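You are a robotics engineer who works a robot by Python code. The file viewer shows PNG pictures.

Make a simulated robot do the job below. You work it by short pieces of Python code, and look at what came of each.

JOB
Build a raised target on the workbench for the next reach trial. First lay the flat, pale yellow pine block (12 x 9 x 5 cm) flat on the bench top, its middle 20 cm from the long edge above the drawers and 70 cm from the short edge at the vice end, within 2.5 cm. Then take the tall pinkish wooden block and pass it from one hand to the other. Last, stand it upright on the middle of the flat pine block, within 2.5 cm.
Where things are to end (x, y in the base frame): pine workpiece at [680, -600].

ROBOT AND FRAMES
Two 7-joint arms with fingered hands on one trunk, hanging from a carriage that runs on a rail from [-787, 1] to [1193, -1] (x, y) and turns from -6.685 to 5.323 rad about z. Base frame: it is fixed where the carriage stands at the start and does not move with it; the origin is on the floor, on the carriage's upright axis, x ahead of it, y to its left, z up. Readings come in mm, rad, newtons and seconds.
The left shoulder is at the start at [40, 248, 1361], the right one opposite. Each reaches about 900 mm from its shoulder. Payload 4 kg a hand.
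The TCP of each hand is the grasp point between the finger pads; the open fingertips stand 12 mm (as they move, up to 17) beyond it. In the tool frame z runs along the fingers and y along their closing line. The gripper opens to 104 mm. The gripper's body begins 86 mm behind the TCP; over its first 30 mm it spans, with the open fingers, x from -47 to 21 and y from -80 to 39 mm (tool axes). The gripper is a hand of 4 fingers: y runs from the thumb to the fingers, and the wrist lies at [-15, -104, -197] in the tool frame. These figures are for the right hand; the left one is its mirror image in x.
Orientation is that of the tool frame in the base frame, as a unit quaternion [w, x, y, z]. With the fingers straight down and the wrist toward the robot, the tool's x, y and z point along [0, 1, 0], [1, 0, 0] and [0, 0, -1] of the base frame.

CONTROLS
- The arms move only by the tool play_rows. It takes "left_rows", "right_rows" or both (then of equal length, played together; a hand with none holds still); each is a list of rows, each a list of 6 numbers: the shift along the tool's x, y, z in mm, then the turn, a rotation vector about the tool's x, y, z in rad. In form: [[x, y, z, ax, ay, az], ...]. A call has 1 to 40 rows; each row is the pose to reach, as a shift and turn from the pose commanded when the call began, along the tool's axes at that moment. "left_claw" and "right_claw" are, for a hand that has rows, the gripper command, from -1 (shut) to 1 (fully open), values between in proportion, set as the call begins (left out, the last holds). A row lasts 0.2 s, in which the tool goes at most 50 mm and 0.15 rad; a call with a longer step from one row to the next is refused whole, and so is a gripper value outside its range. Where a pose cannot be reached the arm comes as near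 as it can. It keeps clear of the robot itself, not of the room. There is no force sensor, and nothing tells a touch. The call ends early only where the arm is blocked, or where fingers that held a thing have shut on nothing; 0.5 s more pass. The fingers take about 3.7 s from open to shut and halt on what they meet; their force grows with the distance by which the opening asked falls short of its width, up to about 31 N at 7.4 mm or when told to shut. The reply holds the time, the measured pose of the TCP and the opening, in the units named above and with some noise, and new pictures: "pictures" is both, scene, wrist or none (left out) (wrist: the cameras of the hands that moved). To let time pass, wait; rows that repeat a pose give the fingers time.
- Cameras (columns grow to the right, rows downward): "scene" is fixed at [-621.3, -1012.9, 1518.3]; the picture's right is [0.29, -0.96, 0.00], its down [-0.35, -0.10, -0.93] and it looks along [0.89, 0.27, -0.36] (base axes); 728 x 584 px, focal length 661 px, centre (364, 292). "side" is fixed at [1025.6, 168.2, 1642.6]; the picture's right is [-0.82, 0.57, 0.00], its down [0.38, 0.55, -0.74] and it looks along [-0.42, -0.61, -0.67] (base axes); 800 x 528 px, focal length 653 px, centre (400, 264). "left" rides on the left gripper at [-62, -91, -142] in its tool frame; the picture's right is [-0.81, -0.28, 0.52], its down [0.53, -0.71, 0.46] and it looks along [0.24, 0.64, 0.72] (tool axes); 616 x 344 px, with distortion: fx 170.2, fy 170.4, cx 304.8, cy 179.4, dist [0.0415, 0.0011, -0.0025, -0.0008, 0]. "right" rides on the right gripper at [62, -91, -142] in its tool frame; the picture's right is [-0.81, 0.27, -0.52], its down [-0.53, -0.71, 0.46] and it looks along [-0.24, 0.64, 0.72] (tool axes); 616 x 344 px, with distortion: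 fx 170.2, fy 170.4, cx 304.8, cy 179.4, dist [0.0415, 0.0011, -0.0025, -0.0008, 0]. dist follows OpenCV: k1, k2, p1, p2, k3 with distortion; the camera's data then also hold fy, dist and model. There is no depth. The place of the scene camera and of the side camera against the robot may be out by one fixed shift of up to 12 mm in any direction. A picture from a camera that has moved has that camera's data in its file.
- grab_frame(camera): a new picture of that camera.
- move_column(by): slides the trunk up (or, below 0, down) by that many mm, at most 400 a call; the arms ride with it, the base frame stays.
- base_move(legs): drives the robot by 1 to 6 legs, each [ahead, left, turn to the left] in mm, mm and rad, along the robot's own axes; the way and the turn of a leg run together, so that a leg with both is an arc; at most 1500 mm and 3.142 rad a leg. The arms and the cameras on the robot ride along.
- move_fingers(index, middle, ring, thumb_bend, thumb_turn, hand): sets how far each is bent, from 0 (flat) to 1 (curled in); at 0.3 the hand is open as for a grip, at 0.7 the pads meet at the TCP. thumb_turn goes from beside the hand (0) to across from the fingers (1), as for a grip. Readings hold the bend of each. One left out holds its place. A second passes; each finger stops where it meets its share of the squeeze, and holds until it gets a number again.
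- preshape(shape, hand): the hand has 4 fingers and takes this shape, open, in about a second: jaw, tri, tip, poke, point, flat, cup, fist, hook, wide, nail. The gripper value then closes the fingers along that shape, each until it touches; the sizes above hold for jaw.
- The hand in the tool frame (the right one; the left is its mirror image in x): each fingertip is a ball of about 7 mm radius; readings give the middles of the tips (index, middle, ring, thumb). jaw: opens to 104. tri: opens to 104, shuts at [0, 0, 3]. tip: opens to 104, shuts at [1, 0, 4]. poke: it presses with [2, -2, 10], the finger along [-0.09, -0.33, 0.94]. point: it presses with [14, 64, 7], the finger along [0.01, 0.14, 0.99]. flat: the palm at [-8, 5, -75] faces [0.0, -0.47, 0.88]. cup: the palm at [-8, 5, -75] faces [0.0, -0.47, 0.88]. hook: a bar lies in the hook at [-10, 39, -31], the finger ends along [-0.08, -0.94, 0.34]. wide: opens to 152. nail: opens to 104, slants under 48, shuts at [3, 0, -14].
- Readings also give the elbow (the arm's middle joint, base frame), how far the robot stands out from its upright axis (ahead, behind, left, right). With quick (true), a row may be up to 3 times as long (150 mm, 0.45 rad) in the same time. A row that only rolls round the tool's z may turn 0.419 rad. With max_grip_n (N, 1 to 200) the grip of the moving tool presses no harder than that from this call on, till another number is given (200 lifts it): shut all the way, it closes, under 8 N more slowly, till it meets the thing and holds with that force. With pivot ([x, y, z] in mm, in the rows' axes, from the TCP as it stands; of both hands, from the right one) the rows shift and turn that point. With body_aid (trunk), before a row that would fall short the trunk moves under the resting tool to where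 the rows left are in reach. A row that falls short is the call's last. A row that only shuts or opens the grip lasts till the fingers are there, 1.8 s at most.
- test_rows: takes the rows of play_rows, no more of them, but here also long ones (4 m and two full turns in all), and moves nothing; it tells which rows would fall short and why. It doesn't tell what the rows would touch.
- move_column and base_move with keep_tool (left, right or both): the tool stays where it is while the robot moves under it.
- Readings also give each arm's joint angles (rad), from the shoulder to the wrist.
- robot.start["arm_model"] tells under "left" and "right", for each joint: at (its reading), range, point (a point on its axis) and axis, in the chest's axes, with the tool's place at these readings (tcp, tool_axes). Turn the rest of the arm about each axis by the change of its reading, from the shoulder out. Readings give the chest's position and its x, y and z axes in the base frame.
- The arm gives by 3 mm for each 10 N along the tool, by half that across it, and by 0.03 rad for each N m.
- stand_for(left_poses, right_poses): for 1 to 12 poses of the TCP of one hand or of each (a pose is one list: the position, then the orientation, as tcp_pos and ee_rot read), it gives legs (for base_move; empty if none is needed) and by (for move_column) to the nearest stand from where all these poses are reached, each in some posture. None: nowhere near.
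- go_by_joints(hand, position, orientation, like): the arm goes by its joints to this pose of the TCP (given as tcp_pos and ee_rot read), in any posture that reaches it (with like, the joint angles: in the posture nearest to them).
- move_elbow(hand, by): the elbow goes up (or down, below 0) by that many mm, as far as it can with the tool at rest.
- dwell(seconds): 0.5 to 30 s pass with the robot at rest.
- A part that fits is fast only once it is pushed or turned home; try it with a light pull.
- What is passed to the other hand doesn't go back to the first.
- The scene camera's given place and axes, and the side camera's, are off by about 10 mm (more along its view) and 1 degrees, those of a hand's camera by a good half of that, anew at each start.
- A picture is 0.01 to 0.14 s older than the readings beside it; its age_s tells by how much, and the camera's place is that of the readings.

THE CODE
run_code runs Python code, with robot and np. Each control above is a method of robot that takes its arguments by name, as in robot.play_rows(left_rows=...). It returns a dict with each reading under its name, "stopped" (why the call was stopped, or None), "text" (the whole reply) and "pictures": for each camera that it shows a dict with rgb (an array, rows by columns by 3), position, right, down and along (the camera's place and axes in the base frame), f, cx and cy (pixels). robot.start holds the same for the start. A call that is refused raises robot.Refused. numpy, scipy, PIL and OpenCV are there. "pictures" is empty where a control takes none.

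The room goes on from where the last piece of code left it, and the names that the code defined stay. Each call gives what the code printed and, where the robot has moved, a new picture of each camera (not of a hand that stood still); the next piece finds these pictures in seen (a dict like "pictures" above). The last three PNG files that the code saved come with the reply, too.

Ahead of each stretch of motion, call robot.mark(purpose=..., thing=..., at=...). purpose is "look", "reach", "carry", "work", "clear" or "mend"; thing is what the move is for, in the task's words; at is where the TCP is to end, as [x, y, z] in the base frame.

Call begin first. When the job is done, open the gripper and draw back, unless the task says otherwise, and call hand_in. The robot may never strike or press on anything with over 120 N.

Request:
begin()

```text
The code runs in /workdir/runs/start0.
clock: 0.0
left_tcp_pos: [454.0, -71.4, 1185.9]
left_ee_rot: [0.0, 0.707, 0.707, 0.0]
left_grip_width: 103.9
left_shape: jaw
left_bend: [0.3, 0.3, 0.3, 0.3, 0.97]
left_fingertips: [[-6.1, 57.6, 3.0], [10.9, 59.2, 4.7], [27.7, 59.8, 0.2], [0.2, -59.1, 2.2]]
left_joint angles: [1.059, 0.098, -1.089, 1.936, 0.456, -2.011, 1.248]
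left_elbow: [331.9, 255.0, 1213.8]
right_tcp_pos: [433.7, -458.3, 1149.0]
right_ee_rot: [0.0, 0.707, 0.707, 0.0]
right_grip_width: 103.8
right_shape: jaw
right_bend: [0.3, 0.3, 0.3, 0.3, 0.97]
right_fingertips: [[5.7, 58.8, 2.5], [-11.0, 58.8, 3.1], [-27.7, 59.1, -0.4], [0.1, -59.4, 2.5]]
right_joint angles: [-0.141, 2.553, -0.543, 2.185, 1.131, 0.033, 1.234]
right_elbow: [102.7, -441.9, 1614.8]
trunk travel left (down, up): [-483.0, 280.0]
robot x, y, heading: [-4.1, 0.6, -0.001]
stands out: [530.0, 94.0, 327.0, 532.0]
chest position: [-0.1, 0.4, 1360.7]
chest axes: [[1.0, 0.0, 0.0], [0.0, 1.0, 0.0], [0.0, 0.0, 1.0]]
at 0 s; pictures: scene, right, left, side
```

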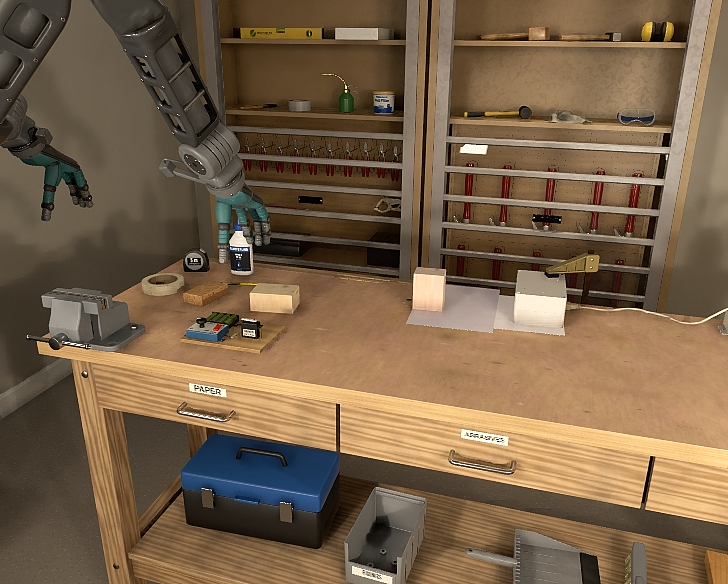

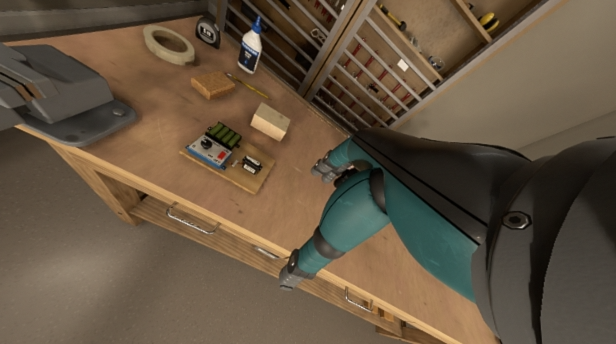

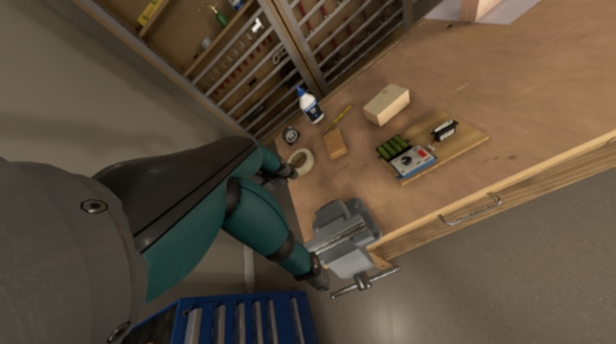

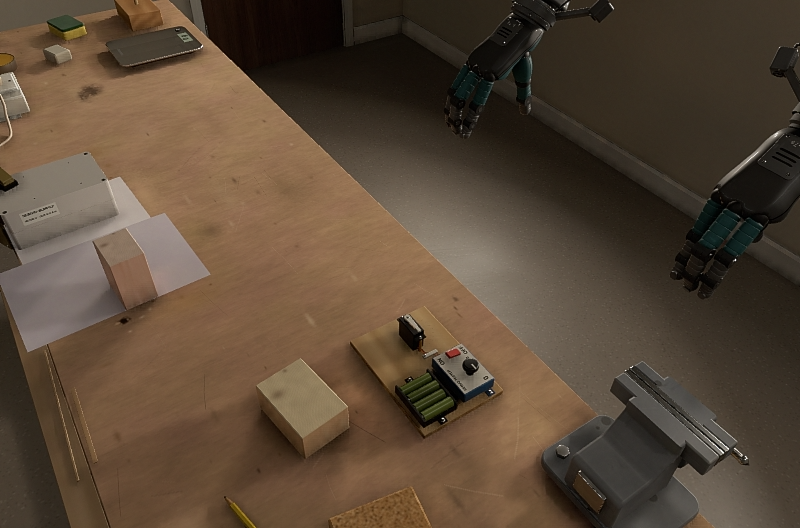

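```python
import numpy as np, cv2, os, json
from PIL import Image
S=robot.start
print(S.keys())
for k,p in S['pictures'].items():
    print(k,{a:(b if a!='rgb' else b.shape) for a,b in p.items()})
    Image.fromarray(p['rgb']).save(f'start_{k}.png')
print(S['arm_model'])
print(os.getcwd())
def crop(p,box,name,sc=5):
    im=Image.fromarray(p['rgb']).crop(box).resize(((box[2]-box[0])*sc,(box[3]-box[1])*sc),Image.BICUBIC)
    im.save(name)
P=S['pictures']
crop(P['scene'],(230,260,330,330),'a.png',9)
crop(P['scene'],(390,250,490,340),'b.png',9)
crop(P['side'],(240,340,370,470),'c.png',7)
```

```text
dict_keys(['stopped', 'text', 'clock', 'left_tcp_pos', 'left_ee_rot', 'left_grip_width', 'left_shape', 'left_bend', 'left_fingertips', 'left_joint angles', 'left_elbow', 'right_tcp_pos', 'right_ee_rot', 'right_grip_width', 'right_shape', 'right_bend', 'right_fingertips', 'right_joint angles', 'right_elbow', 'trunk travel left (down, up)', 'robot x, y, heading', 'stands out', 'chest position', 'chest axes', 'pictures', 'arm_model'])
scene {'position': array([ -621.3, -1012.9,  1518.3]), 'right': array([ 0.2859, -0.9583,  0.    ]), 'down': array([-0.3464, -0.1033, -0.9324]), 'along': array([ 0.8935,  0.2665, -0.3615]), 'f': 661.0, 'cx': 364.0, 'cy': 292.0, 'age_s': 0.037, 'rgb': (584, 728, 3)}
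right {'position': array([ 342.1, -397.4, 1291.5]), 'right': array([ 0.2742, -0.8109,  0.517 ]), 'down': array([-0.7127, -0.5323, -0.4568]), 'along': array([ 0.6456, -0.2432, -0.7239]), 'f': 170.2, 'cx': 304.8, 'cy': 179.4, 'fy': 170.4, 'dist': array([ 0.0415,  0.0011, -0.0025, -0.0008,  0.    ]), 'model': 'radial', 'age_s': 0.035, 'rgb': (344, 616, 3)}
left {'position': array([ 362. , -131.7, 1327.9]), 'right': array([-0.2753, -0.8103, -0.5172]), 'down': array([-0.7129,  0.5331, -0.4557]), 'along': array([ 0.6449,  0.2433, -0.7244]), 'f': 170.2, 'cx': 304.8, 'cy': 179.4, 'fy': 170.4, 'dist': array([ 0.0415,  0.0011, -0.0025, -0.0008,  0.    ]), 'model': 'radial', 'age_s': 0.052, 'rgb': (344, 616, 3)}
side {'position': array([1025.6,  168.2, 1642.6]), 'right': array([-0.824 ,  0.5666,  0.    ]), 'down': array([ 0.381 ,  0.554 , -0.7402]), 'along': array([-0.4194, -0.6099, -0.6724]), 'f': 652.8, 'cx': 400.0, 'cy': 264.0, 'age_s': 0.047, 'rgb': (528, 800, 3)}
{'left': {'at': [1.05941, 0.09774, -1.08856, 1.93505, 0.45466, -2.0101, 1.24843], 'range': [[-1.15192, 2.96706], [-0.40143, 2.56563], [-2.56563, 2.56563], [0.03491, 2.51327], [-2.86234, 2.86234], [-2.00713, 2.00713], [-3.00197, 3.00197]], 'point': [[40.0, 176.5, 0.0], [40.0, 248.3, 0.0], [124.5, 257.8, -47.4], [330.9, 252.8, -146.9], [356.2, 149.3, -99.3], [349.8, -55.9, 23.1], [382.9, -55.9, -20.9]], 'axis': [[0.0, -1.0, 0.0], [0.4894, 0.0, 0.8721], [-0.8679, -0.0975, 0.4871], [-0.3941, -0.4616, -0.7947], [0.0268, 0.8586, -0.512], [-0.7575, -0.3168, -0.5708], [-0.6017, -0.0003, 0.7987]], 'slides': [False, False, False, False, False, False, False], 'tcp': [454.2, -70.8, -174.2], 'tool_axes': [[-0.0002, 1.0, 0.0002], [1.0, 0.0002, -0.0001], [-0.0001, 0.0002, -1.0]]}, 'right': {'at': [-0.14085, 2.55289, -0.54297, 2.18445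, 1.13062, 0.03351, 1.23325], 'range': [[-1.15192, 2.96706], [-0.40143, 2.56563], [-2.56563, 2.56563], [0.03491, 2.51327], [-2.86234, 2.86234], [-2.00713, 2.00713], [-3.00197, 3.00197]], 'point': [[40.0, -176.5, 0.0], [40.0, -248.3, 0.0], [51.4, -302.3, 80.2], [102.7, -441.7, 254.8], [186.6, -466.8, 177.8], [328.4, -474.3, -14.5], [361.5, -474.3, -58.5]], 'axis': [[0.0, -1.0, 0.0], [-0.9901, 0.0, 0.1403], [0.1167, -0.5553, 0.8234], [0.5783, 0.712, 0.3983], [0.5929, -0.0315, -0.8047], [0.7533, -0.3313, 0.5681], [0.6021, 0.0001, -0.7984]], 'slides': [False, False, False, False, False, False, False], 'tcp': [432.9, -459.3, -211.8], 'tool_axes': [[0.0, 1.0, 0.0002], [1.0, 0.0, 0.0004], [0.0004, 0.0002, -1.0]]}}
/workdir/runs/start0
at 0 s; pictures: a.png, b.png, c.png
```

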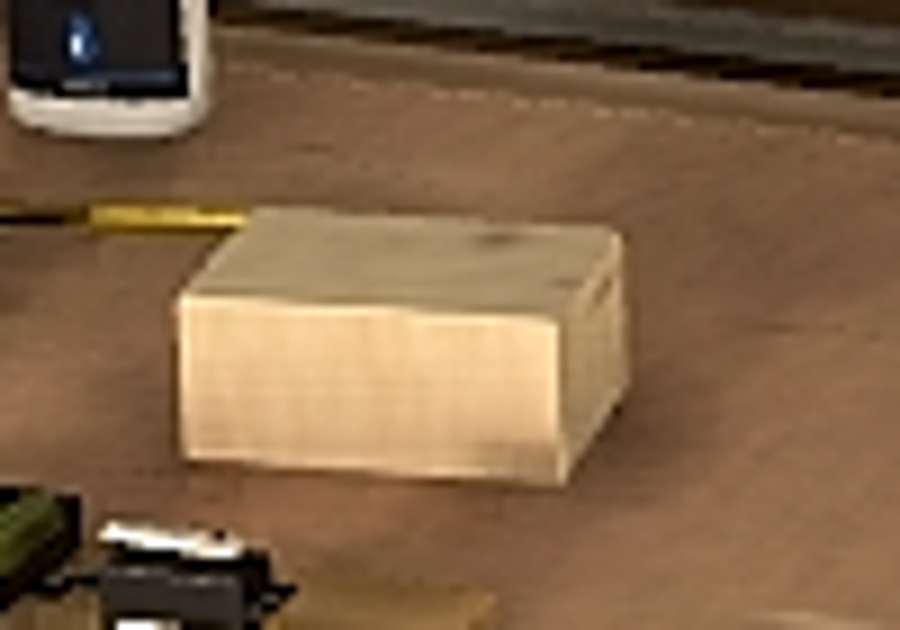

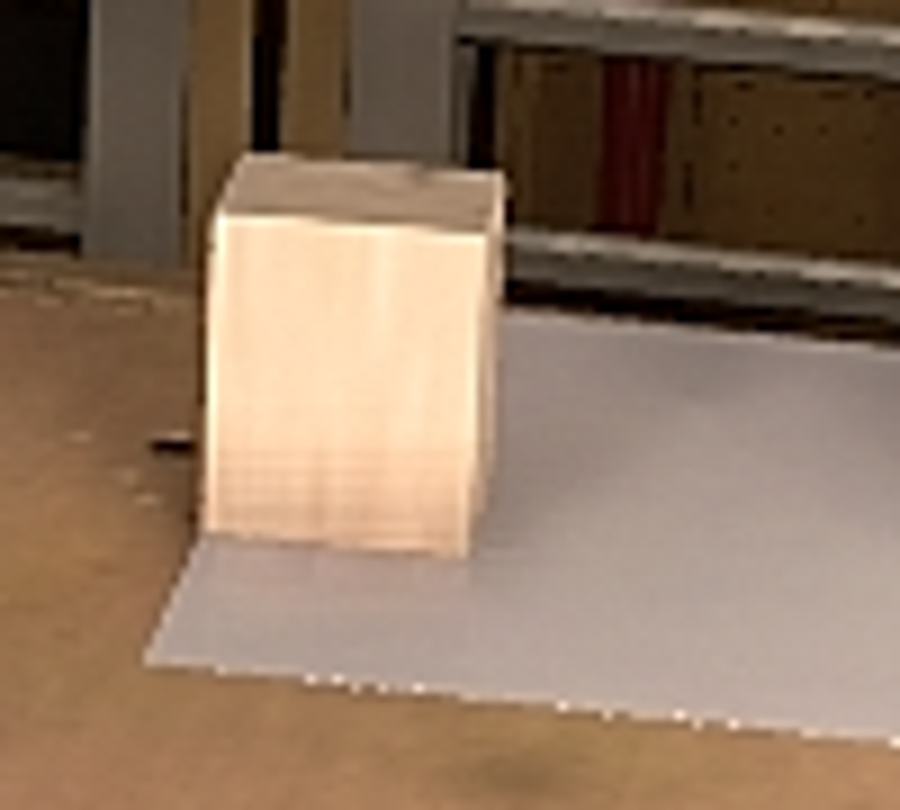

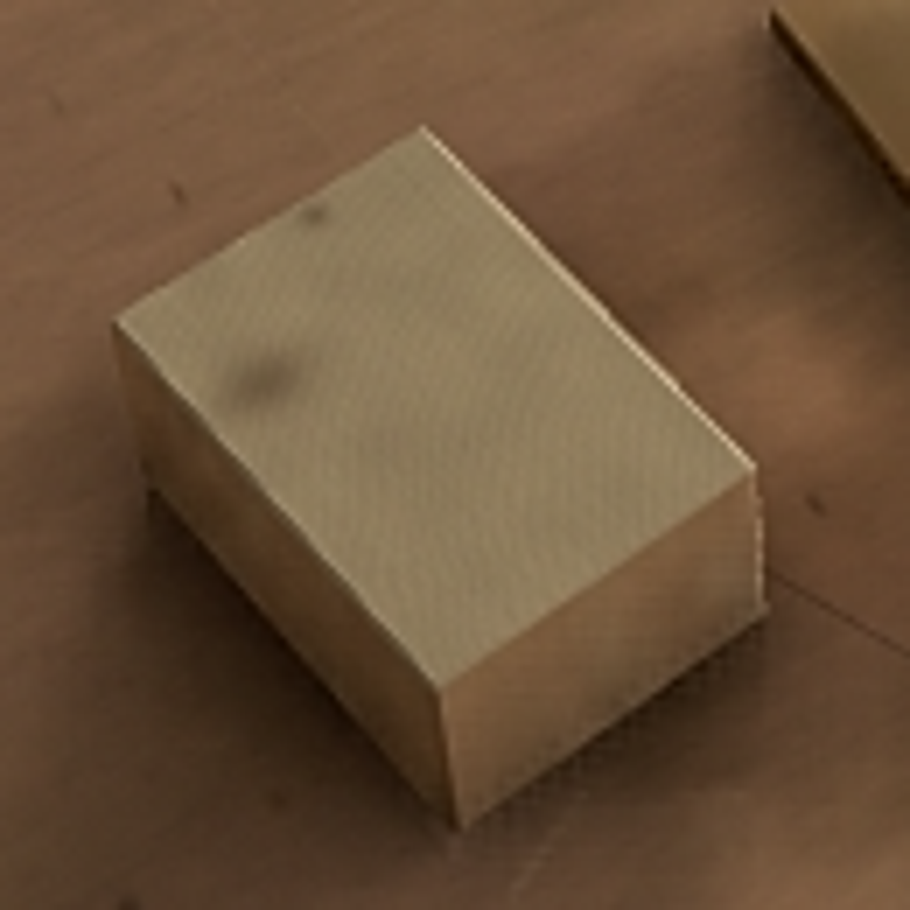

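```python
crop(P['side'],(70,210,190,330),'a.png',8)
crop(P['right'],(230,85,310,165),'b.png',11)
crop(P['left'],(345,65,425,145),'c.png',11)
```

```text
at 0 s; pictures: a.png, b.png, c.png
```

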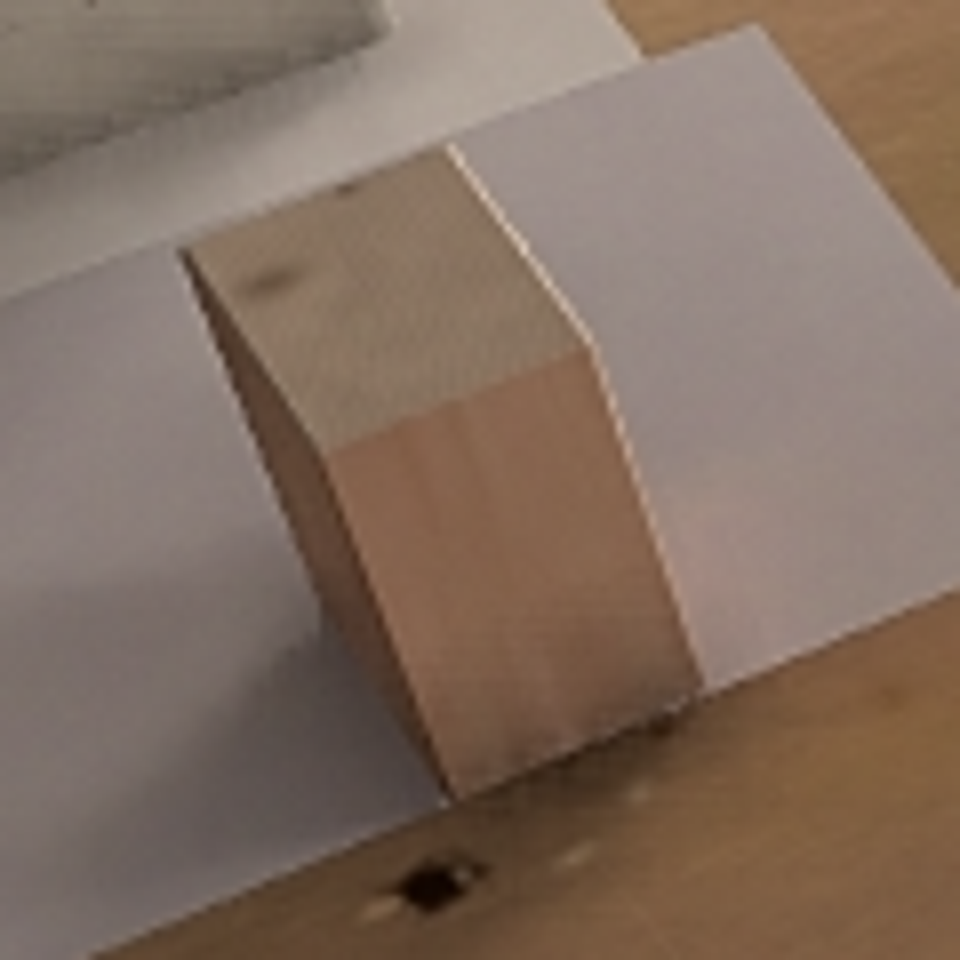

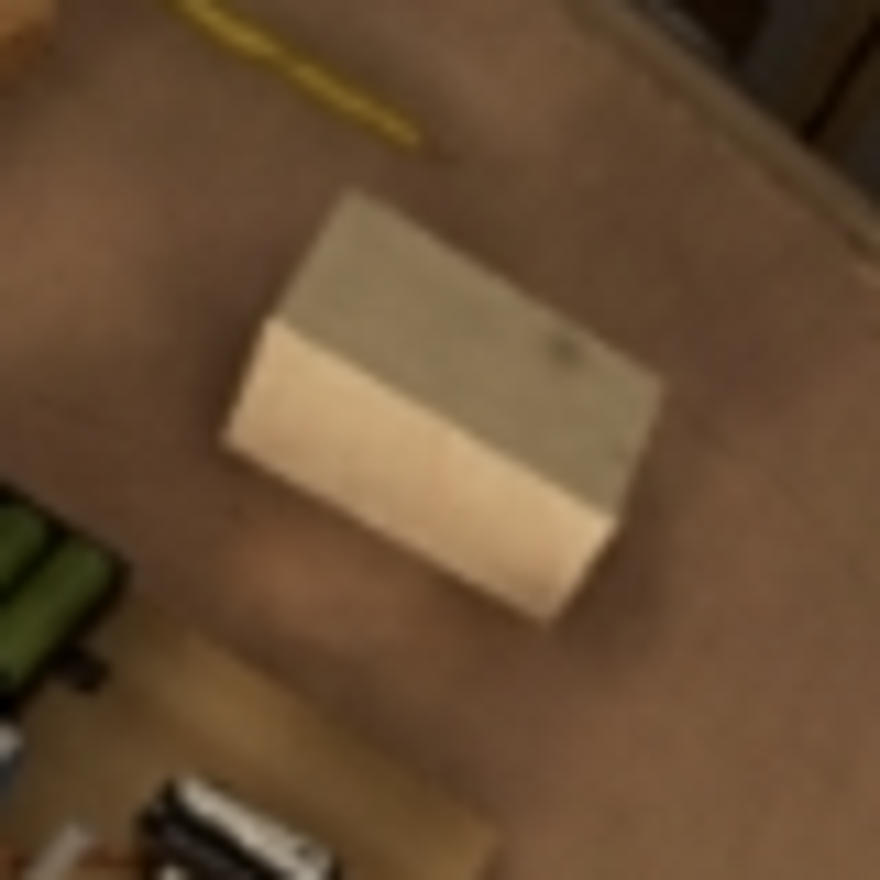

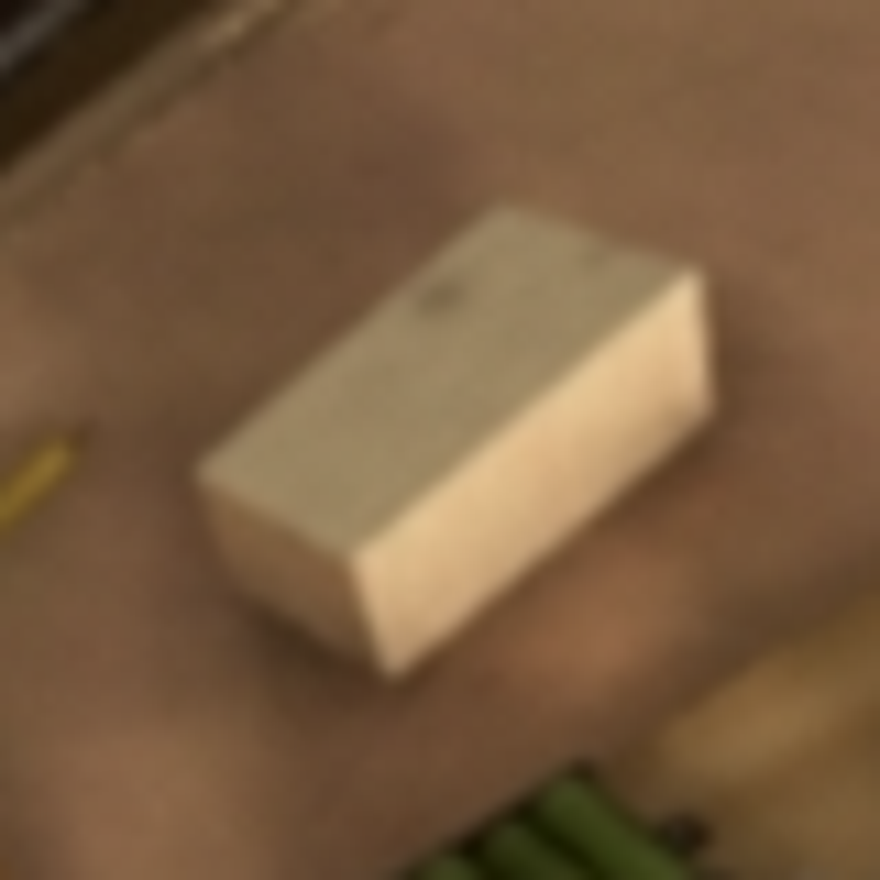

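```python
from scipy.spatial.transform import Rotation as Rot
from scipy.optimize import least_squares
from PIL import ImageDraw
def q2R(q): return Rot.from_quat([q[1],q[2],q[3],q[0]]).as_matrix()
def R2q(R):
    q=Rot.from_matrix(R).as_quat(); return [float(q[3]),float(q[0]),float(q[1]),float(q[2])]
def camRt(p,d=None):
    R=np.array([p['right'],p['down'],p['along']]).T  # cam->base
    U,_,V=np.linalg.svd(R);R=U@V
    t=np.array(p['position'],float)
    if d is not None:
        t=t+R@d[:3]; R=R@Rot.from_rotvec(d[3:6]).as_matrix()
    return R,t
def proj(p,X,d=None):
    R,t=camRt(p,d); X=np.atleast_2d(X); c=(X-t)@R
    x=c[:,0]/c[:,2];y=c[:,1]/c[:,2]
    if 'dist' in p:
        k1,k2,p1,p2,k3=p['dist']; r2=x*x+y*y; g=1+k1*r2+k2*r2**2+k3*r2**3
        x,y=x*g+2*p1*x*y+p2*(r2+2*x*x), y*g+p1*(r2+2*y*y)+2*p2*x*y
    return np.c_[p['f']*x+p['cx'],p.get('fy',p['f'])*y+p['cy']]
def ray(p,uv,d=None):
    R,t=camRt(p,d)
    K=np.array([[p['f'],0,p['cx']],[0,p.get('fy',p['f']),p['cy']],[0,0,1]])
    n=cv2.undistortPoints(np.array(uv,float).reshape(1,1,2),K,np.array(p.get('dist',np.zeros(5)),float)).ravel()
    v=R@np.array([n[0],n[1],1]); return t,v/np.linalg.norm(v)
def onz(p,uv,z,d=None):
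    t,v=ray(p,uv,d); return t+v*(z-t[2])/v[2]
def tips(s,h):
    return np.array(s[h+'_tcp_pos'])+np.array(s[h+'_fingertips'])@q2R(s[h+'_ee_rot']).T
def cropm(p,box,name,sc,pts=None,d=None,lines=None):
    im=Image.fromarray(p['rgb']).crop(box).resize(((box[2]-box[0])*sc,(box[3]-box[1])*sc),Image.BICUBIC)
    im=Image.fromarray((255*(np.array(im)/255.)**0.7).astype(np.uint8))
    dr=ImageDraw.Draw(im)
    if pts is not None:
        for u in (proj(p,pts,d)-box[:2])*sc:
            dr.ellipse([u[0]-3,u[1]-3,u[0]+3,u[1]+3],outline=(255,0,0))
    if lines is not None:
        for a,b in lines:
            u=(proj(p,np.linspace(a,b,12),d)-box[:2])*sc
            dr.line([tuple(x) for x in u],fill=(0,255,0))
    im.save(name)
T=np.r_[tips(S,'left'),tips(S,'right')]
cropm(P['scene'],(20,150,290,290),'a.png',5,T)
cropm(P['side'],(430,50,550,150),'b.png',8,T)
cropm(P['side'],(655,190,785,310),'c.png',8,T)
```

```text
at 0 s; pictures: a.png, b.png, c.png
```

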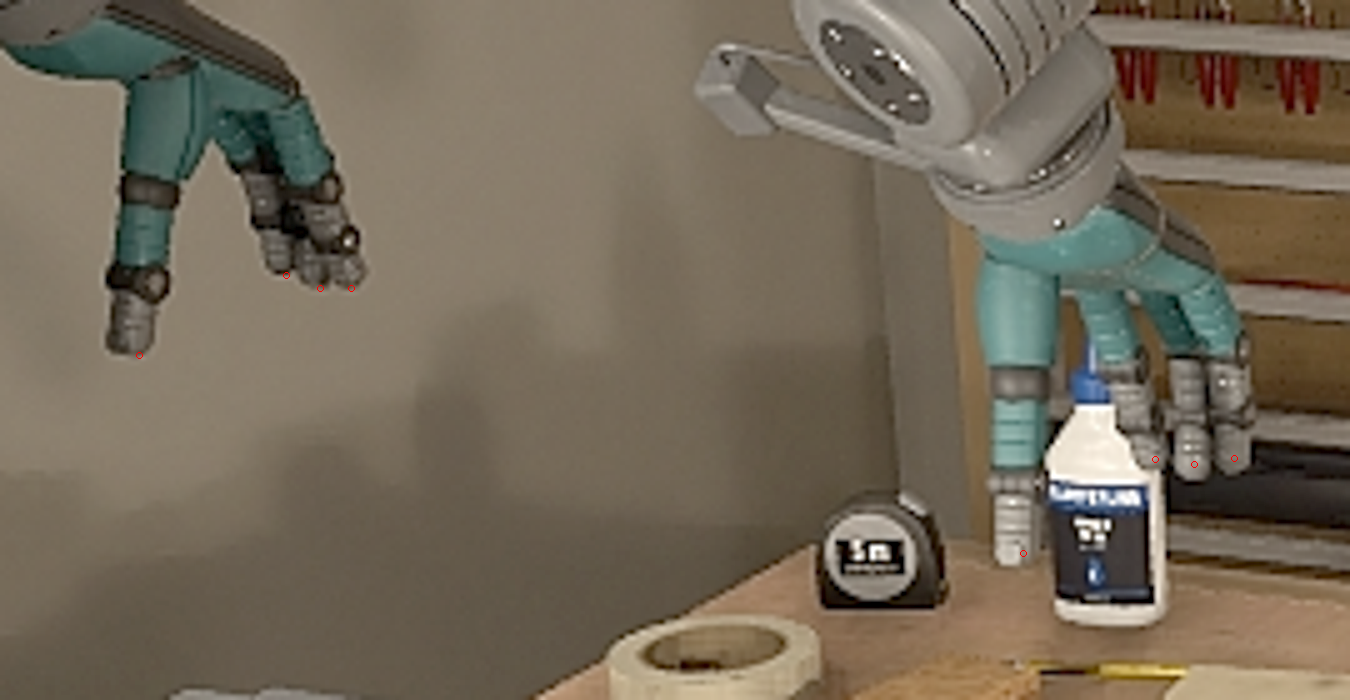

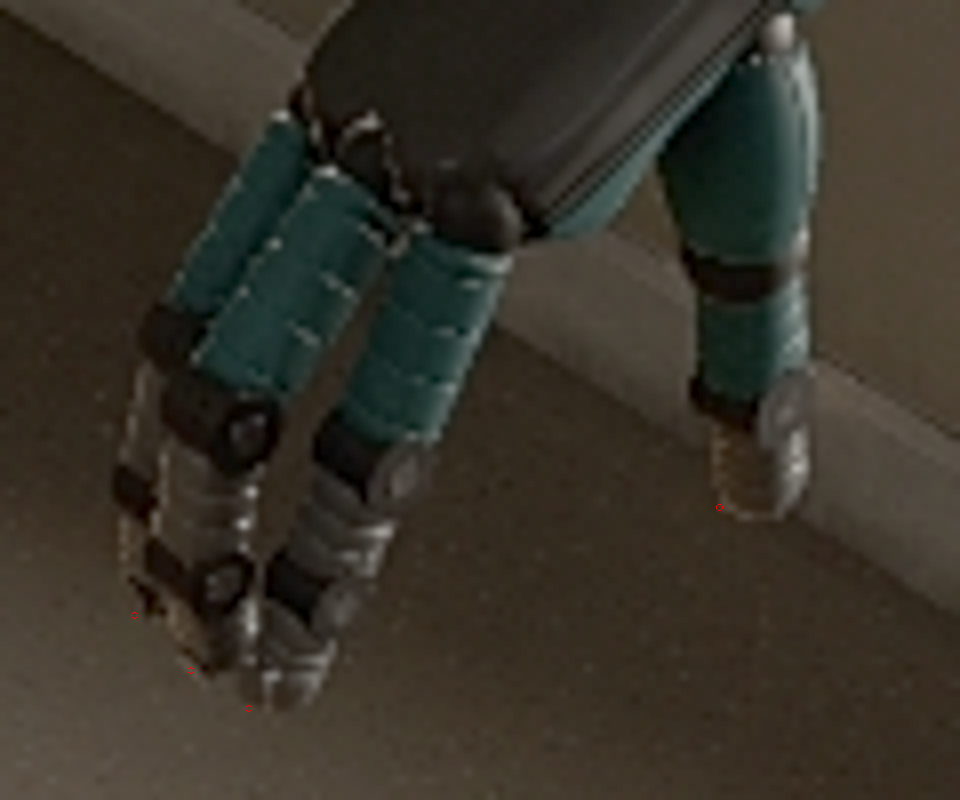

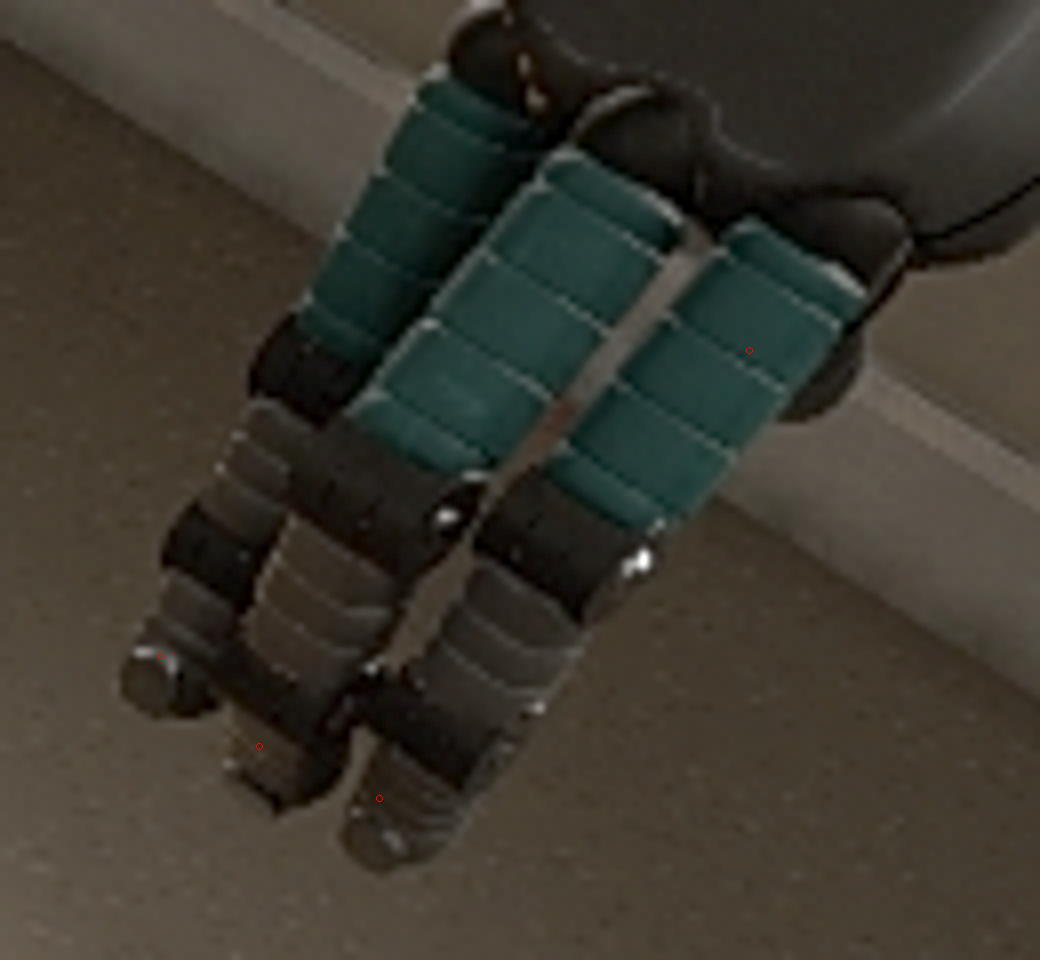

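```python
cropm(P['scene'],(20,250,320,400),'a.png',5)
cropm(P['right'],(0,0,380,250),'b.png',4)
cropm(P['left'],(260,0,616,290),'c.png',4)
```

```text
at 0 s; pictures: a.png, b.png, c.png
```

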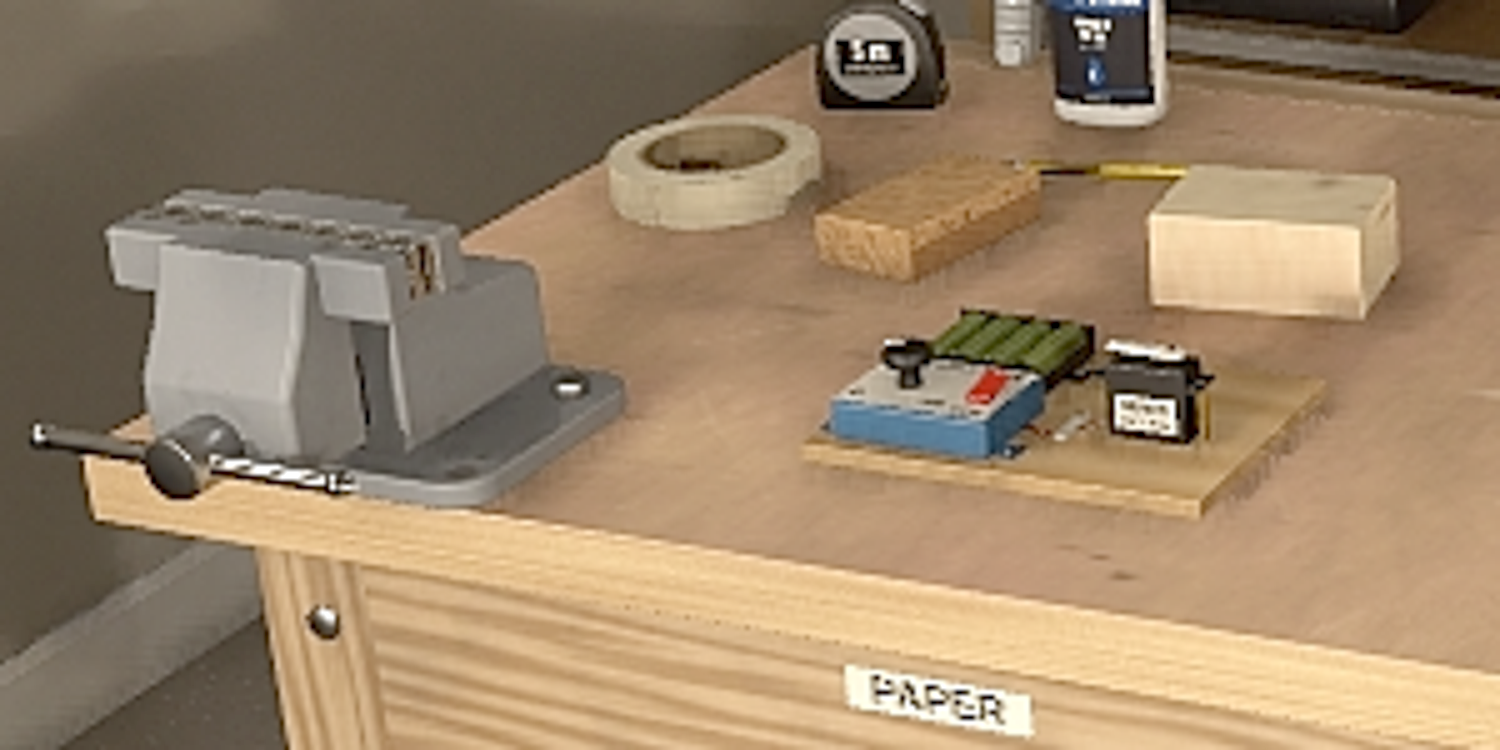

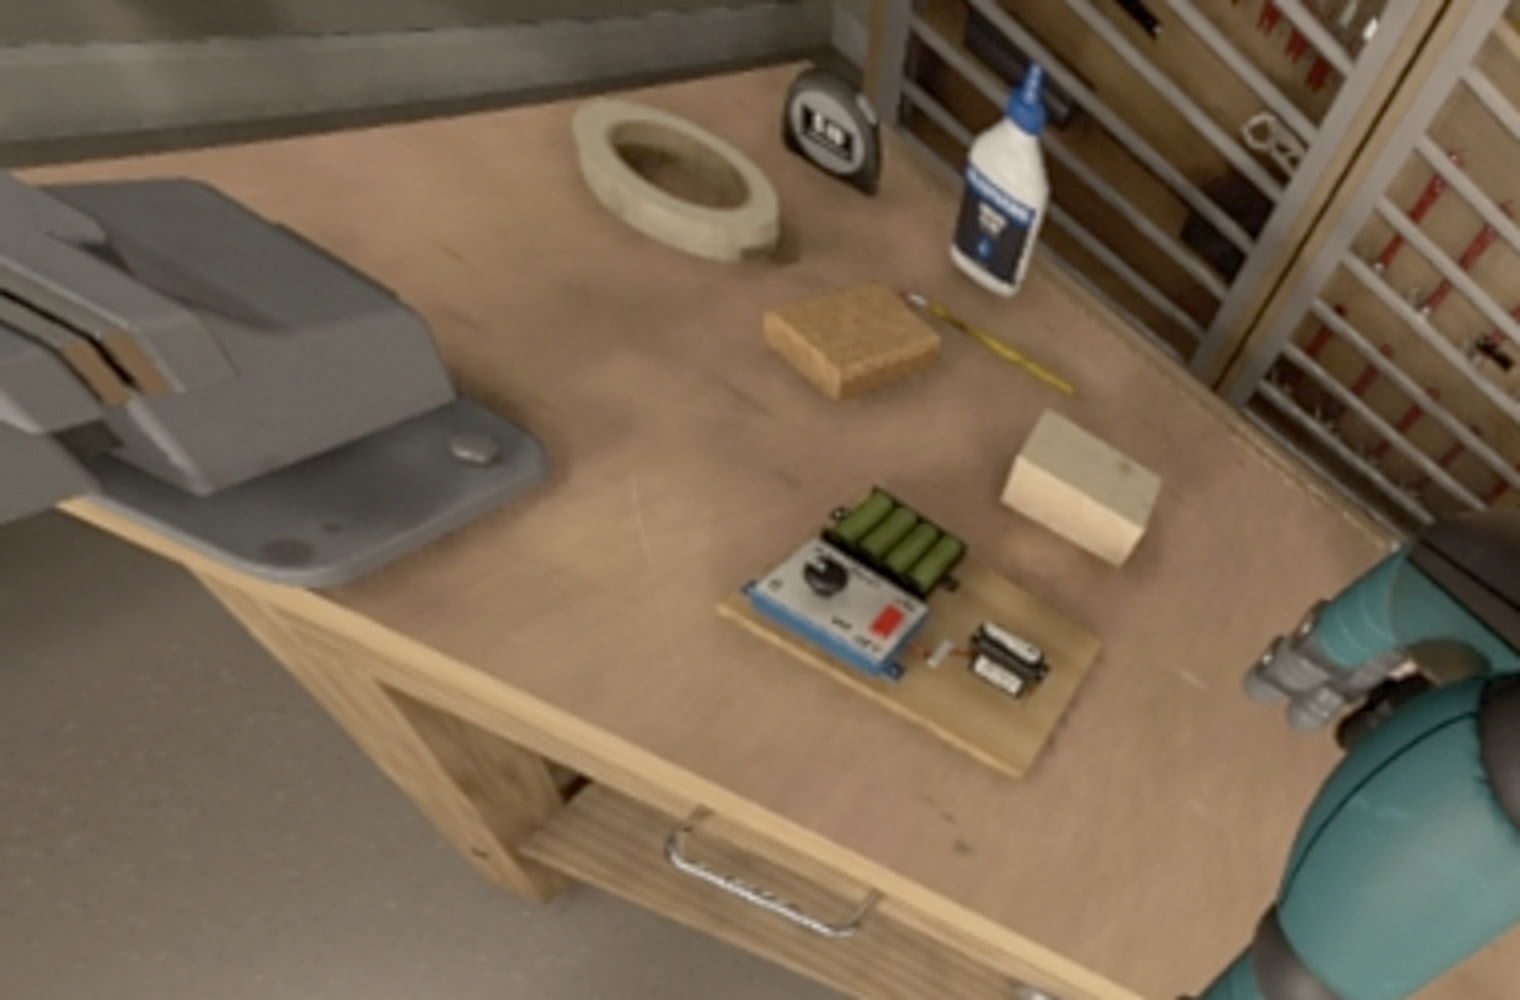

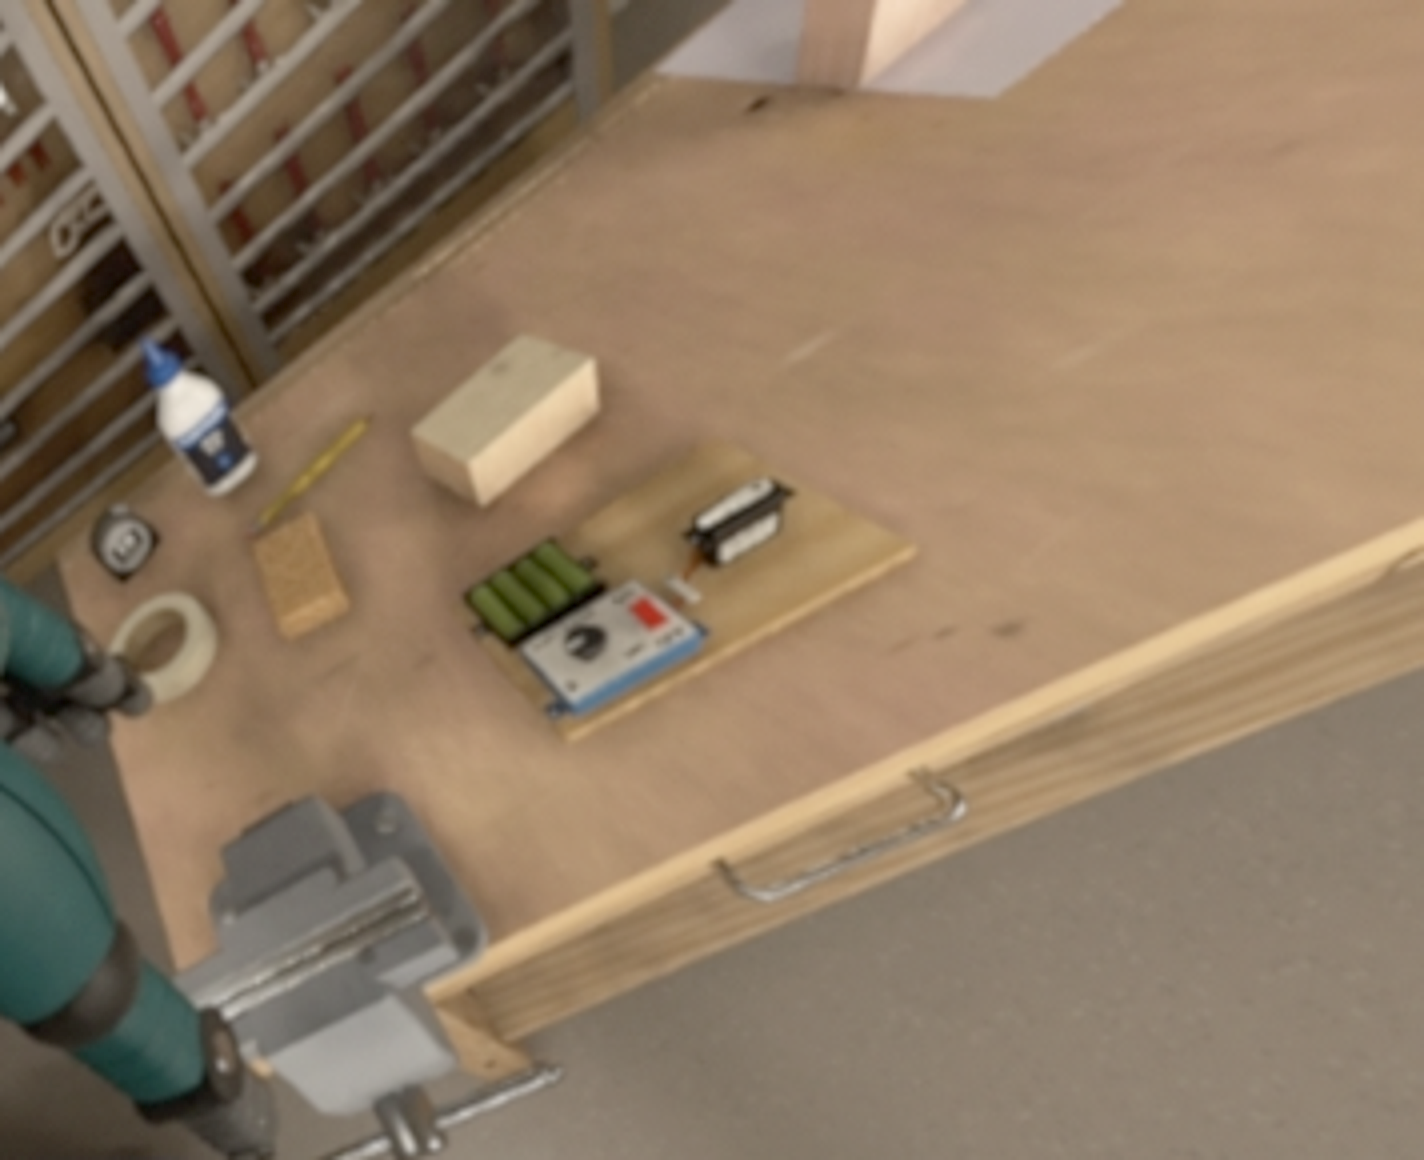

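```python
def px(o,sc,u): return np.array(o,float)+np.array(u,float)/sc
def boxpt(b,z0,code):
    # b: x,y,yaw,sx,sy,sz ; code: t/b, n/f, L/R
    c,s=np.cos(b[2]),np.sin(b[2])
    lx=(-.5 if code[1]=='n' else .5)*b[3]; ly=(.5 if code[2]=='L' else -.5)*b[4]
    return np.array([b[0]+c*lx-s*ly,b[1]+s*lx+c*ly,z0+(b[5] if code[0]=='t' else 0)])
V={'scene':np.zeros(6),'side':np.zeros(6),'left':np.zeros(6),'right':np.zeros(6),'z':np.array([870.]),
   'pine':np.array([800,-300,0,90,120,50.]),'pink':np.array([900,-700,0,60,60,100.]),'edge':np.array([480,100,0.])}
OBS=[]  # (cam name, picture, fn(V)->X, uv, sigma)
def addbox(name,cam,p,o,sc,dd,sig=.5):
    for code,u in dd.items():
        OBS.append((cam,p,(lambda V,code=code,name=name:boxpt(V[name],V['z'][0],code)),px(o,sc,u),sig,name+code))
addbox('pine','scene',P['scene'],(230,260),9,dict(tnL=(180,295),tnR=(560,318),tfR=(622,230),tfL=(255,207),bnL=(184,457),bnR=(563,486),bfR=(628,385)))
addbox('pine','side',P['side'],(240,340),7,dict(tnR=(424,127),tnL=(755,466),tfL=(440,692),tfR=(113,321),bnL=(768,610),bfL=(460,830),bfR=(150,487)))
addbox('pine','right',P['right'],(230,85),11,dict(tfL=(350,187),tfR=(665,381),tnR=(615,522),tnL=(270,318),bnL=(222,440),bnR=(547,626)))
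addbox('pine','left',P['left'],(345,65),11,dict(tfR=(508,203),tnR=(700,268),tnL=(355,555),tfL=(194,472),bnL=(392,683),bnR=(714,407)))
addbox('pink','scene',P['scene'],(390,250),9,dict(tnL=(217,213),tnR=(488,235),tfR=(503,173),tfL=(245,155),bnL=(204,533),bnR=(468,557)))
addbox('pink','side',P['side'],(70,210),8,dict(tnR=(450,143),tnL=(592,343),tfL=(328,455),tfR=(178,250),bnL=(706,688),bfL=(455,800)))
addbox('pink','left',P['left'],(260,0),4,dict(bnL=(860,88),bfL=(797,84)),1)
def addpt(name,obs,init,onbench=False,sig=.7):
    V[name]=np.array(init[:2] if onbench else init,float)
    for cam,p,uv in obs:
        OBS.append((cam,p,(lambda V,name=name:np.r_[V[name],V['z'][0]]) if onbench else (lambda V,name=name:V[name]),np.array(uv,float),sig,name))
sc_=lambda u:('scene',P['scene'],px((20,250),5,u)); ri_=lambda u:('right',P['right'],px((0,0),4,u)); le_=lambda u:('left',P['left'],px((260,0),4,u)); si_=lambda u:('side',P['side'],u)
addpt('papnL',[('scene',P['scene'],px((390,250),9,(143,662))),si_((210.5,274)),le_((995,98))],[750,-650],True)
addpt('hole',[si_(px((70,210),8,(435,885))),le_((760,104))],[900,-650],True)
addpt('spot',[sc_((1122,575)),ri_((962,847)),le_((1006,629)),si_((456.5,299))],[520,-350],True)
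addpt('red',[sc_((988,385)),ri_((888,620)),le_((648,612)),si_((453.5,353))],[560,-250,900])
addpt('bolt',[sc_((570,383)),ri_((474,447)),le_((387,820)),si_((563,451))],[560,-100,900])
addpt('brd',[sc_((1201,500)),ri_((1021,768)),le_((914,546)),si_((424.5,306))],[560,-350,880])
addpt('glue',[('scene',P['scene'],px((20,150),5,(1089,340))),ri_((1036,64)),le_((148,342))],[1050,-100,1000],sig=1)
addpt('farL',[sc_((812,45)),ri_((808,61)),le_((58,558))],[1100,100],True,sig=1)
def addfix(cam,p,X,uv,sig,name='fix'): OBS.append((cam,p,(lambda V,X=np.array(X):X),np.array(uv),sig,name))
for i,u in zip([0,1,2,3,4,5,6,7],[(347,272),(314,272),(279,259),(131,338),(1147,457),(1190,463),(1231,457),(1015,549)]): addfix('scene',P['scene'],T[i],px((20,150),5,u),1.)
for i,u in zip([4,5,6,7],[(278,680),(212,640),(155,585),(752,487)]): addfix('side',P['side'],T[i],px((430,50),8,u),1.3)
for i,u in zip([0,1,2],[(170,672),(280,757),(392,822)]): addfix('side',P['side'],T[i],px((655,190),8,u),1.5)
# bench edges: (cam,p,uv,axis)
ED=[sc_((560,515))+(0,),sc_((1490,677))+(0,),sc_((480,231))+(1,),sc_((780,62))+(1,),ri_((400,622))+(0,),ri_((1100,988))+(0,),ri_((20,169))+(1,),ri_((500,106))+(1,),le_((500,940))+(0,),le_((1410,526))+(0,),le_((112,745))+(1,),le_((172,950))+(1,),si_((170,0))+(0,),si_((598,413))+(0,)]
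def pack(V): return np.concatenate([V[k] for k in V])
def unpack(x,V):
    o={};i=0
    for k in V: o[k]=x[i:i+len(V[k])]; i+=len(V[k])
    return o
EXTRA=[]
def resid(x):
    W=unpack(x,V); r=[]
    for cam,p,fn,uv,sig,_ in OBS: r+=list((proj(p,fn(W),W[cam])[0]-uv)/sig)
    for cam,p,uv,ax in ED:
        X=onz(p,uv,W['z'][0],W[cam]); e=W['edge']
        r.append(((X[0]-e[0]+e[2]*(X[1]-e[1])) if ax==0 else (X[1]-e[1]-e[2]*(X[0]-e[0])))/3)
    for c in('scene','side'): r+=list(W[c]/np.array([8,8,14,.012,.012,.012]))
    for c in('left','right'): r+=list(W[c]/np.array([4,4,6,.008,.008,.008]))
    for f in EXTRA: r+=list(f(W))
    return np.array(r)
def solve(show=('scene','side','left','right','z','pine','pink','edge','farL')):
    global V
    s=least_squares(resid,pack(V),x_scale='jac',loss='soft_l1',f_scale=2)
    sd=unpack(np.sqrt(np.diag(np.linalg.pinv(s.jac.T@s.jac))),V); V=unpack(s.x,V)
    for k in show: print(k,V[k].round(3),'+-',sd[k].round(3))
    print('rms',np.sqrt(np.mean(s.fun**2)))
    for cam,p,fn,uv,sig,n in OBS:
        e=proj(p,fn(V),V[cam])[0]-uv
        if np.abs(e).max()>2.2*sig: print(cam,n,e.round(1))
np.set_printoptions(suppress=True,linewidth=160)
solve()
```

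```text
scene [ 1.606 -0.166  3.111 -0.     0.    -0.009] +- [4.083 3.453 5.635 0.003 0.003 0.002]
side [ 2.738 -0.418  5.898 -0.006 -0.004 -0.019] +- [3.594 2.694 3.182 0.003 0.004 0.003]
left [ 2.24  -3.41   1.063 -0.001  0.002  0.005] +- [2.387 2.111 2.315 0.004 0.004 0.003]
right [-0.849 -1.125  2.94  -0.009 -0.005 -0.001] +- [2.404 2.56  2.309 0.005 0.004 0.004]
z [860.916] +- [1.601]
pine [ 831.951 -342.608    0.141   73.744  109.32    48.75 ] +- [1.8   1.631 0.005 0.58  0.611 0.644]
pink [ 954.397 -721.171    0.078   53.451   75.241   96.836] +- [2.111 2.926 0.009 0.721 0.838 0.771]
edge [484.878  96.969  -0.006] +- [2.312 2.708 0.003]
farL [1117.266   94.402] +- [7.715 4.54 ]
rms 0.7274280075502595
side pinebfR [-0.6 -2.6]
right farL [-3.   0.4]
at 0 s; pictures: none, as the robot has not moved
```

```python
EXTRA.append(lambda W:(W['edge']-[480,100,0])/np.array([2,2,.002]))
solve()
for k in ('glue','red','bolt','brd','papnL'): print(k,V[k].round())
AM=S['arm_model']
def fk(h,q,full=False):
    m=AM[h]; R=np.eye(3); t=np.zeros(3); pts=[];axs=[]
    for i in range(7):
        a=np.array(m['axis'][i]);a=a/np.linalg.norm(a);p=np.array(m['point'][i])
        pts.append(R@p+t);axs.append(R@a)
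        Ri=cv2.Rodrigues(a*(q[i]-m['at'][i]))[0]
        t=t+R@(p-Ri@p);R=R@Ri
    X=R@np.array(m['tcp'])+t; Rt=R@np.array(m['tool_axes']).T
    return (X,Rt,np.array(pts),np.array(axs)) if full else (X,Rt)
for h in('left','right'):
    X,Rt,pts,axs=fk(h,np.zeros(7),True); print(h,X.round(),'\n',Rt.round(2),'\n',np.c_[pts.round(),axs.round(2)])
def Rz(a): return Rot.from_rotvec([0,0,a]).as_matrix()
def Ry(a): return Rot.from_rotvec([0,a,0]).as_matrix()
def Rx(a): return Rot.from_rotvec([a,0,0]).as_matrix()
R0=np.array([[0,1,0],[1,0,0],[0,0,-1.]]).T
def pose(p,R): return [float(v) for v in p]+R2q(R)
print(robot.stand_for(right_poses=[pose([832,-343,890],Rz(.14)@R0),pose([680,-600,890],Rz(0)@R0)]))
print(robot.stand_for(right_poses=[pose([832,-343,890],Rz(.14)@R0),pose([680,-600,890],Rz(0)@R0),pose([954,-721,935],Rz(.08)@R0)]))
print(robot.stand_for(right_poses=[pose([832,-343,890],Rz(.14)@R0),pose([680,-600,890],Rz(0)@R0),pose([954,-721,935],Rz(.08)@R0)],left_poses=[pose([680,-600,960],Rz(-.6)@Rx(-1.1)@R0)]))
def tri(obs):
    A=np.zeros((3,3));b=np.zeros(3)
    for cam,p,uv in obs:
        t,v=ray(p,uv,V[cam]);M=np.eye(3)-np.outer(v,v);A+=M;b+=M@t
    return np.linalg.solve(A,b)
print('cab label',tri([('scene',P['scene'],(474,149)),('right',P['right'],(403,65))]))
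print('cab latch',tri([('scene',P['scene'],(310,200)),('right',P['right'],(283,2))]))
print('cab foot',onz(P['scene'],(419,280),860,V['scene']),onz(P['right'],(303,98),860,V['right']),tri([('left',P['left'],(323,97)),('right',P['right'],(303,98))]))
print('supply tnL',tri([('scene',P['scene'],(515,292)),('side',P['side'],(107,180))]))
print('supply tnR',tri([('scene',P['scene'],(566,297)),('side',P['side'],(89,152))]))
print('supply tfL',tri([('scene',P['scene'],(519,270)),('side',P['side'],(0,215))]))
```

```text
scene [ 4.882  1.002  5.613  0.001 -0.003 -0.009] +- [3.823 3.278 5.454 0.002 0.003 0.002]
side [ 4.109 -0.297  5.662 -0.006 -0.005 -0.021] +- [3.119 2.677 2.959 0.003 0.003 0.002]
left [ 2.29  -3.391 -0.18  -0.004 -0.001  0.004] +- [2.319 2.098 2.165 0.004 0.004 0.003]
right [-0.585 -0.87   2.919 -0.007 -0.007 -0.002] +- [2.402 2.498 2.295 0.004 0.004 0.004]
z [860.936] +- [1.596]
pine [ 832.057 -341.092    0.144   73.7    109.221   48.919] +- [1.663 1.417 0.005 0.578 0.608 0.624]
pink [ 955.45  -718.994    0.081   53.415   75.207   96.616] +- [1.934 2.695 0.009 0.713 0.835 0.76 ]
edge [481.732  98.428  -0.001] +- [1.483 1.71  0.002]
farL [1117.886   97.756] +- [7.33  4.106]
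rms 0.7422098727349072
side pinebfR [-0.6 -2.5]
right farL [-3.   0.4]
glue [1039. -139. 1032.]
red [ 606. -300.  894.]
bolt [576. -97. 880.]
brd [ 573. -419.  870.]
papnL [ 834. -688.]
left [   5.  233. -896.] 
 [[-0.   0.8 -0.6]
 [ 1.   0.  -0. ]
 [-0.  -0.6 -0.8]] 
 [[  40.  176.    0.    0.   -1.    0.]
 [  40.  248.    0.    1.    0.    0.]
 [  40.  248.  -97.    0.    0.    1.]
 [  71.  248. -324.    0.   -1.    0.]
 [  40.  248. -437.   -0.    0.    1.]
 [  40.  248. -676.    0.   -1.   -0.]
 [  40.  248. -731.   -0.   -0.    1.]]
right [   5. -233. -897.] 
 [[ 0.   0.8 -0.6]
 [ 1.   0.   0. ]
 [ 0.  -0.6 -0.8]] 
 [[  40. -176.    0.    0.   -1.    0.]
 [  40. -248.    0.   -1.    0.   -0.]
 [  40. -248.  -97.    0.    0.   -1.]
 [  71. -248. -325.    0.   -1.   -0.]
 [  40. -248. -437.    0.    0.   -1.]
 [  40. -248. -676.   -0.   -1.   -0.]
 [  40. -248. -731.    0.    0.   -1.]]
{'stopped': None, 'text': 'legs: [[226.2, -0.3, 0.0]]\nby: -100.0', 'legs': [[226.2, -0.3, 0.0]], 'by': -100.0, 'pictures': {}}
{'stopped': None, 'text': 'legs: [[676.2, -0.8, 0.0]]\nby: 0.0', 'legs': [[676.2, -0.8, 0.0]], 'by': 0.0, 'pictures': {}}
{'stopped': None, 'text': 'legs: None\nby: None', 'legs': None, 'by': None, 'pictures': {}}
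cab label [1554.97066034 -730.99892552 1160.70420653]
cab latch [2663.51979955  281.73250018  683.26987426]
cab foot [1147.80672312 -650.5396506   860.        ] [1143.59545043 -382.03144085  860.        ] [2390.73183232 -347.08578566  158.93166659]
supply tnL [ 917.99651111 -935.52803765  941.65192701]
supply tnR [  921.54857961 -1053.22132381   940.08771594]
supply tfL [1097.68193145 -931.52433951  938.86978796]
at 0 s; pictures: scene, side
```

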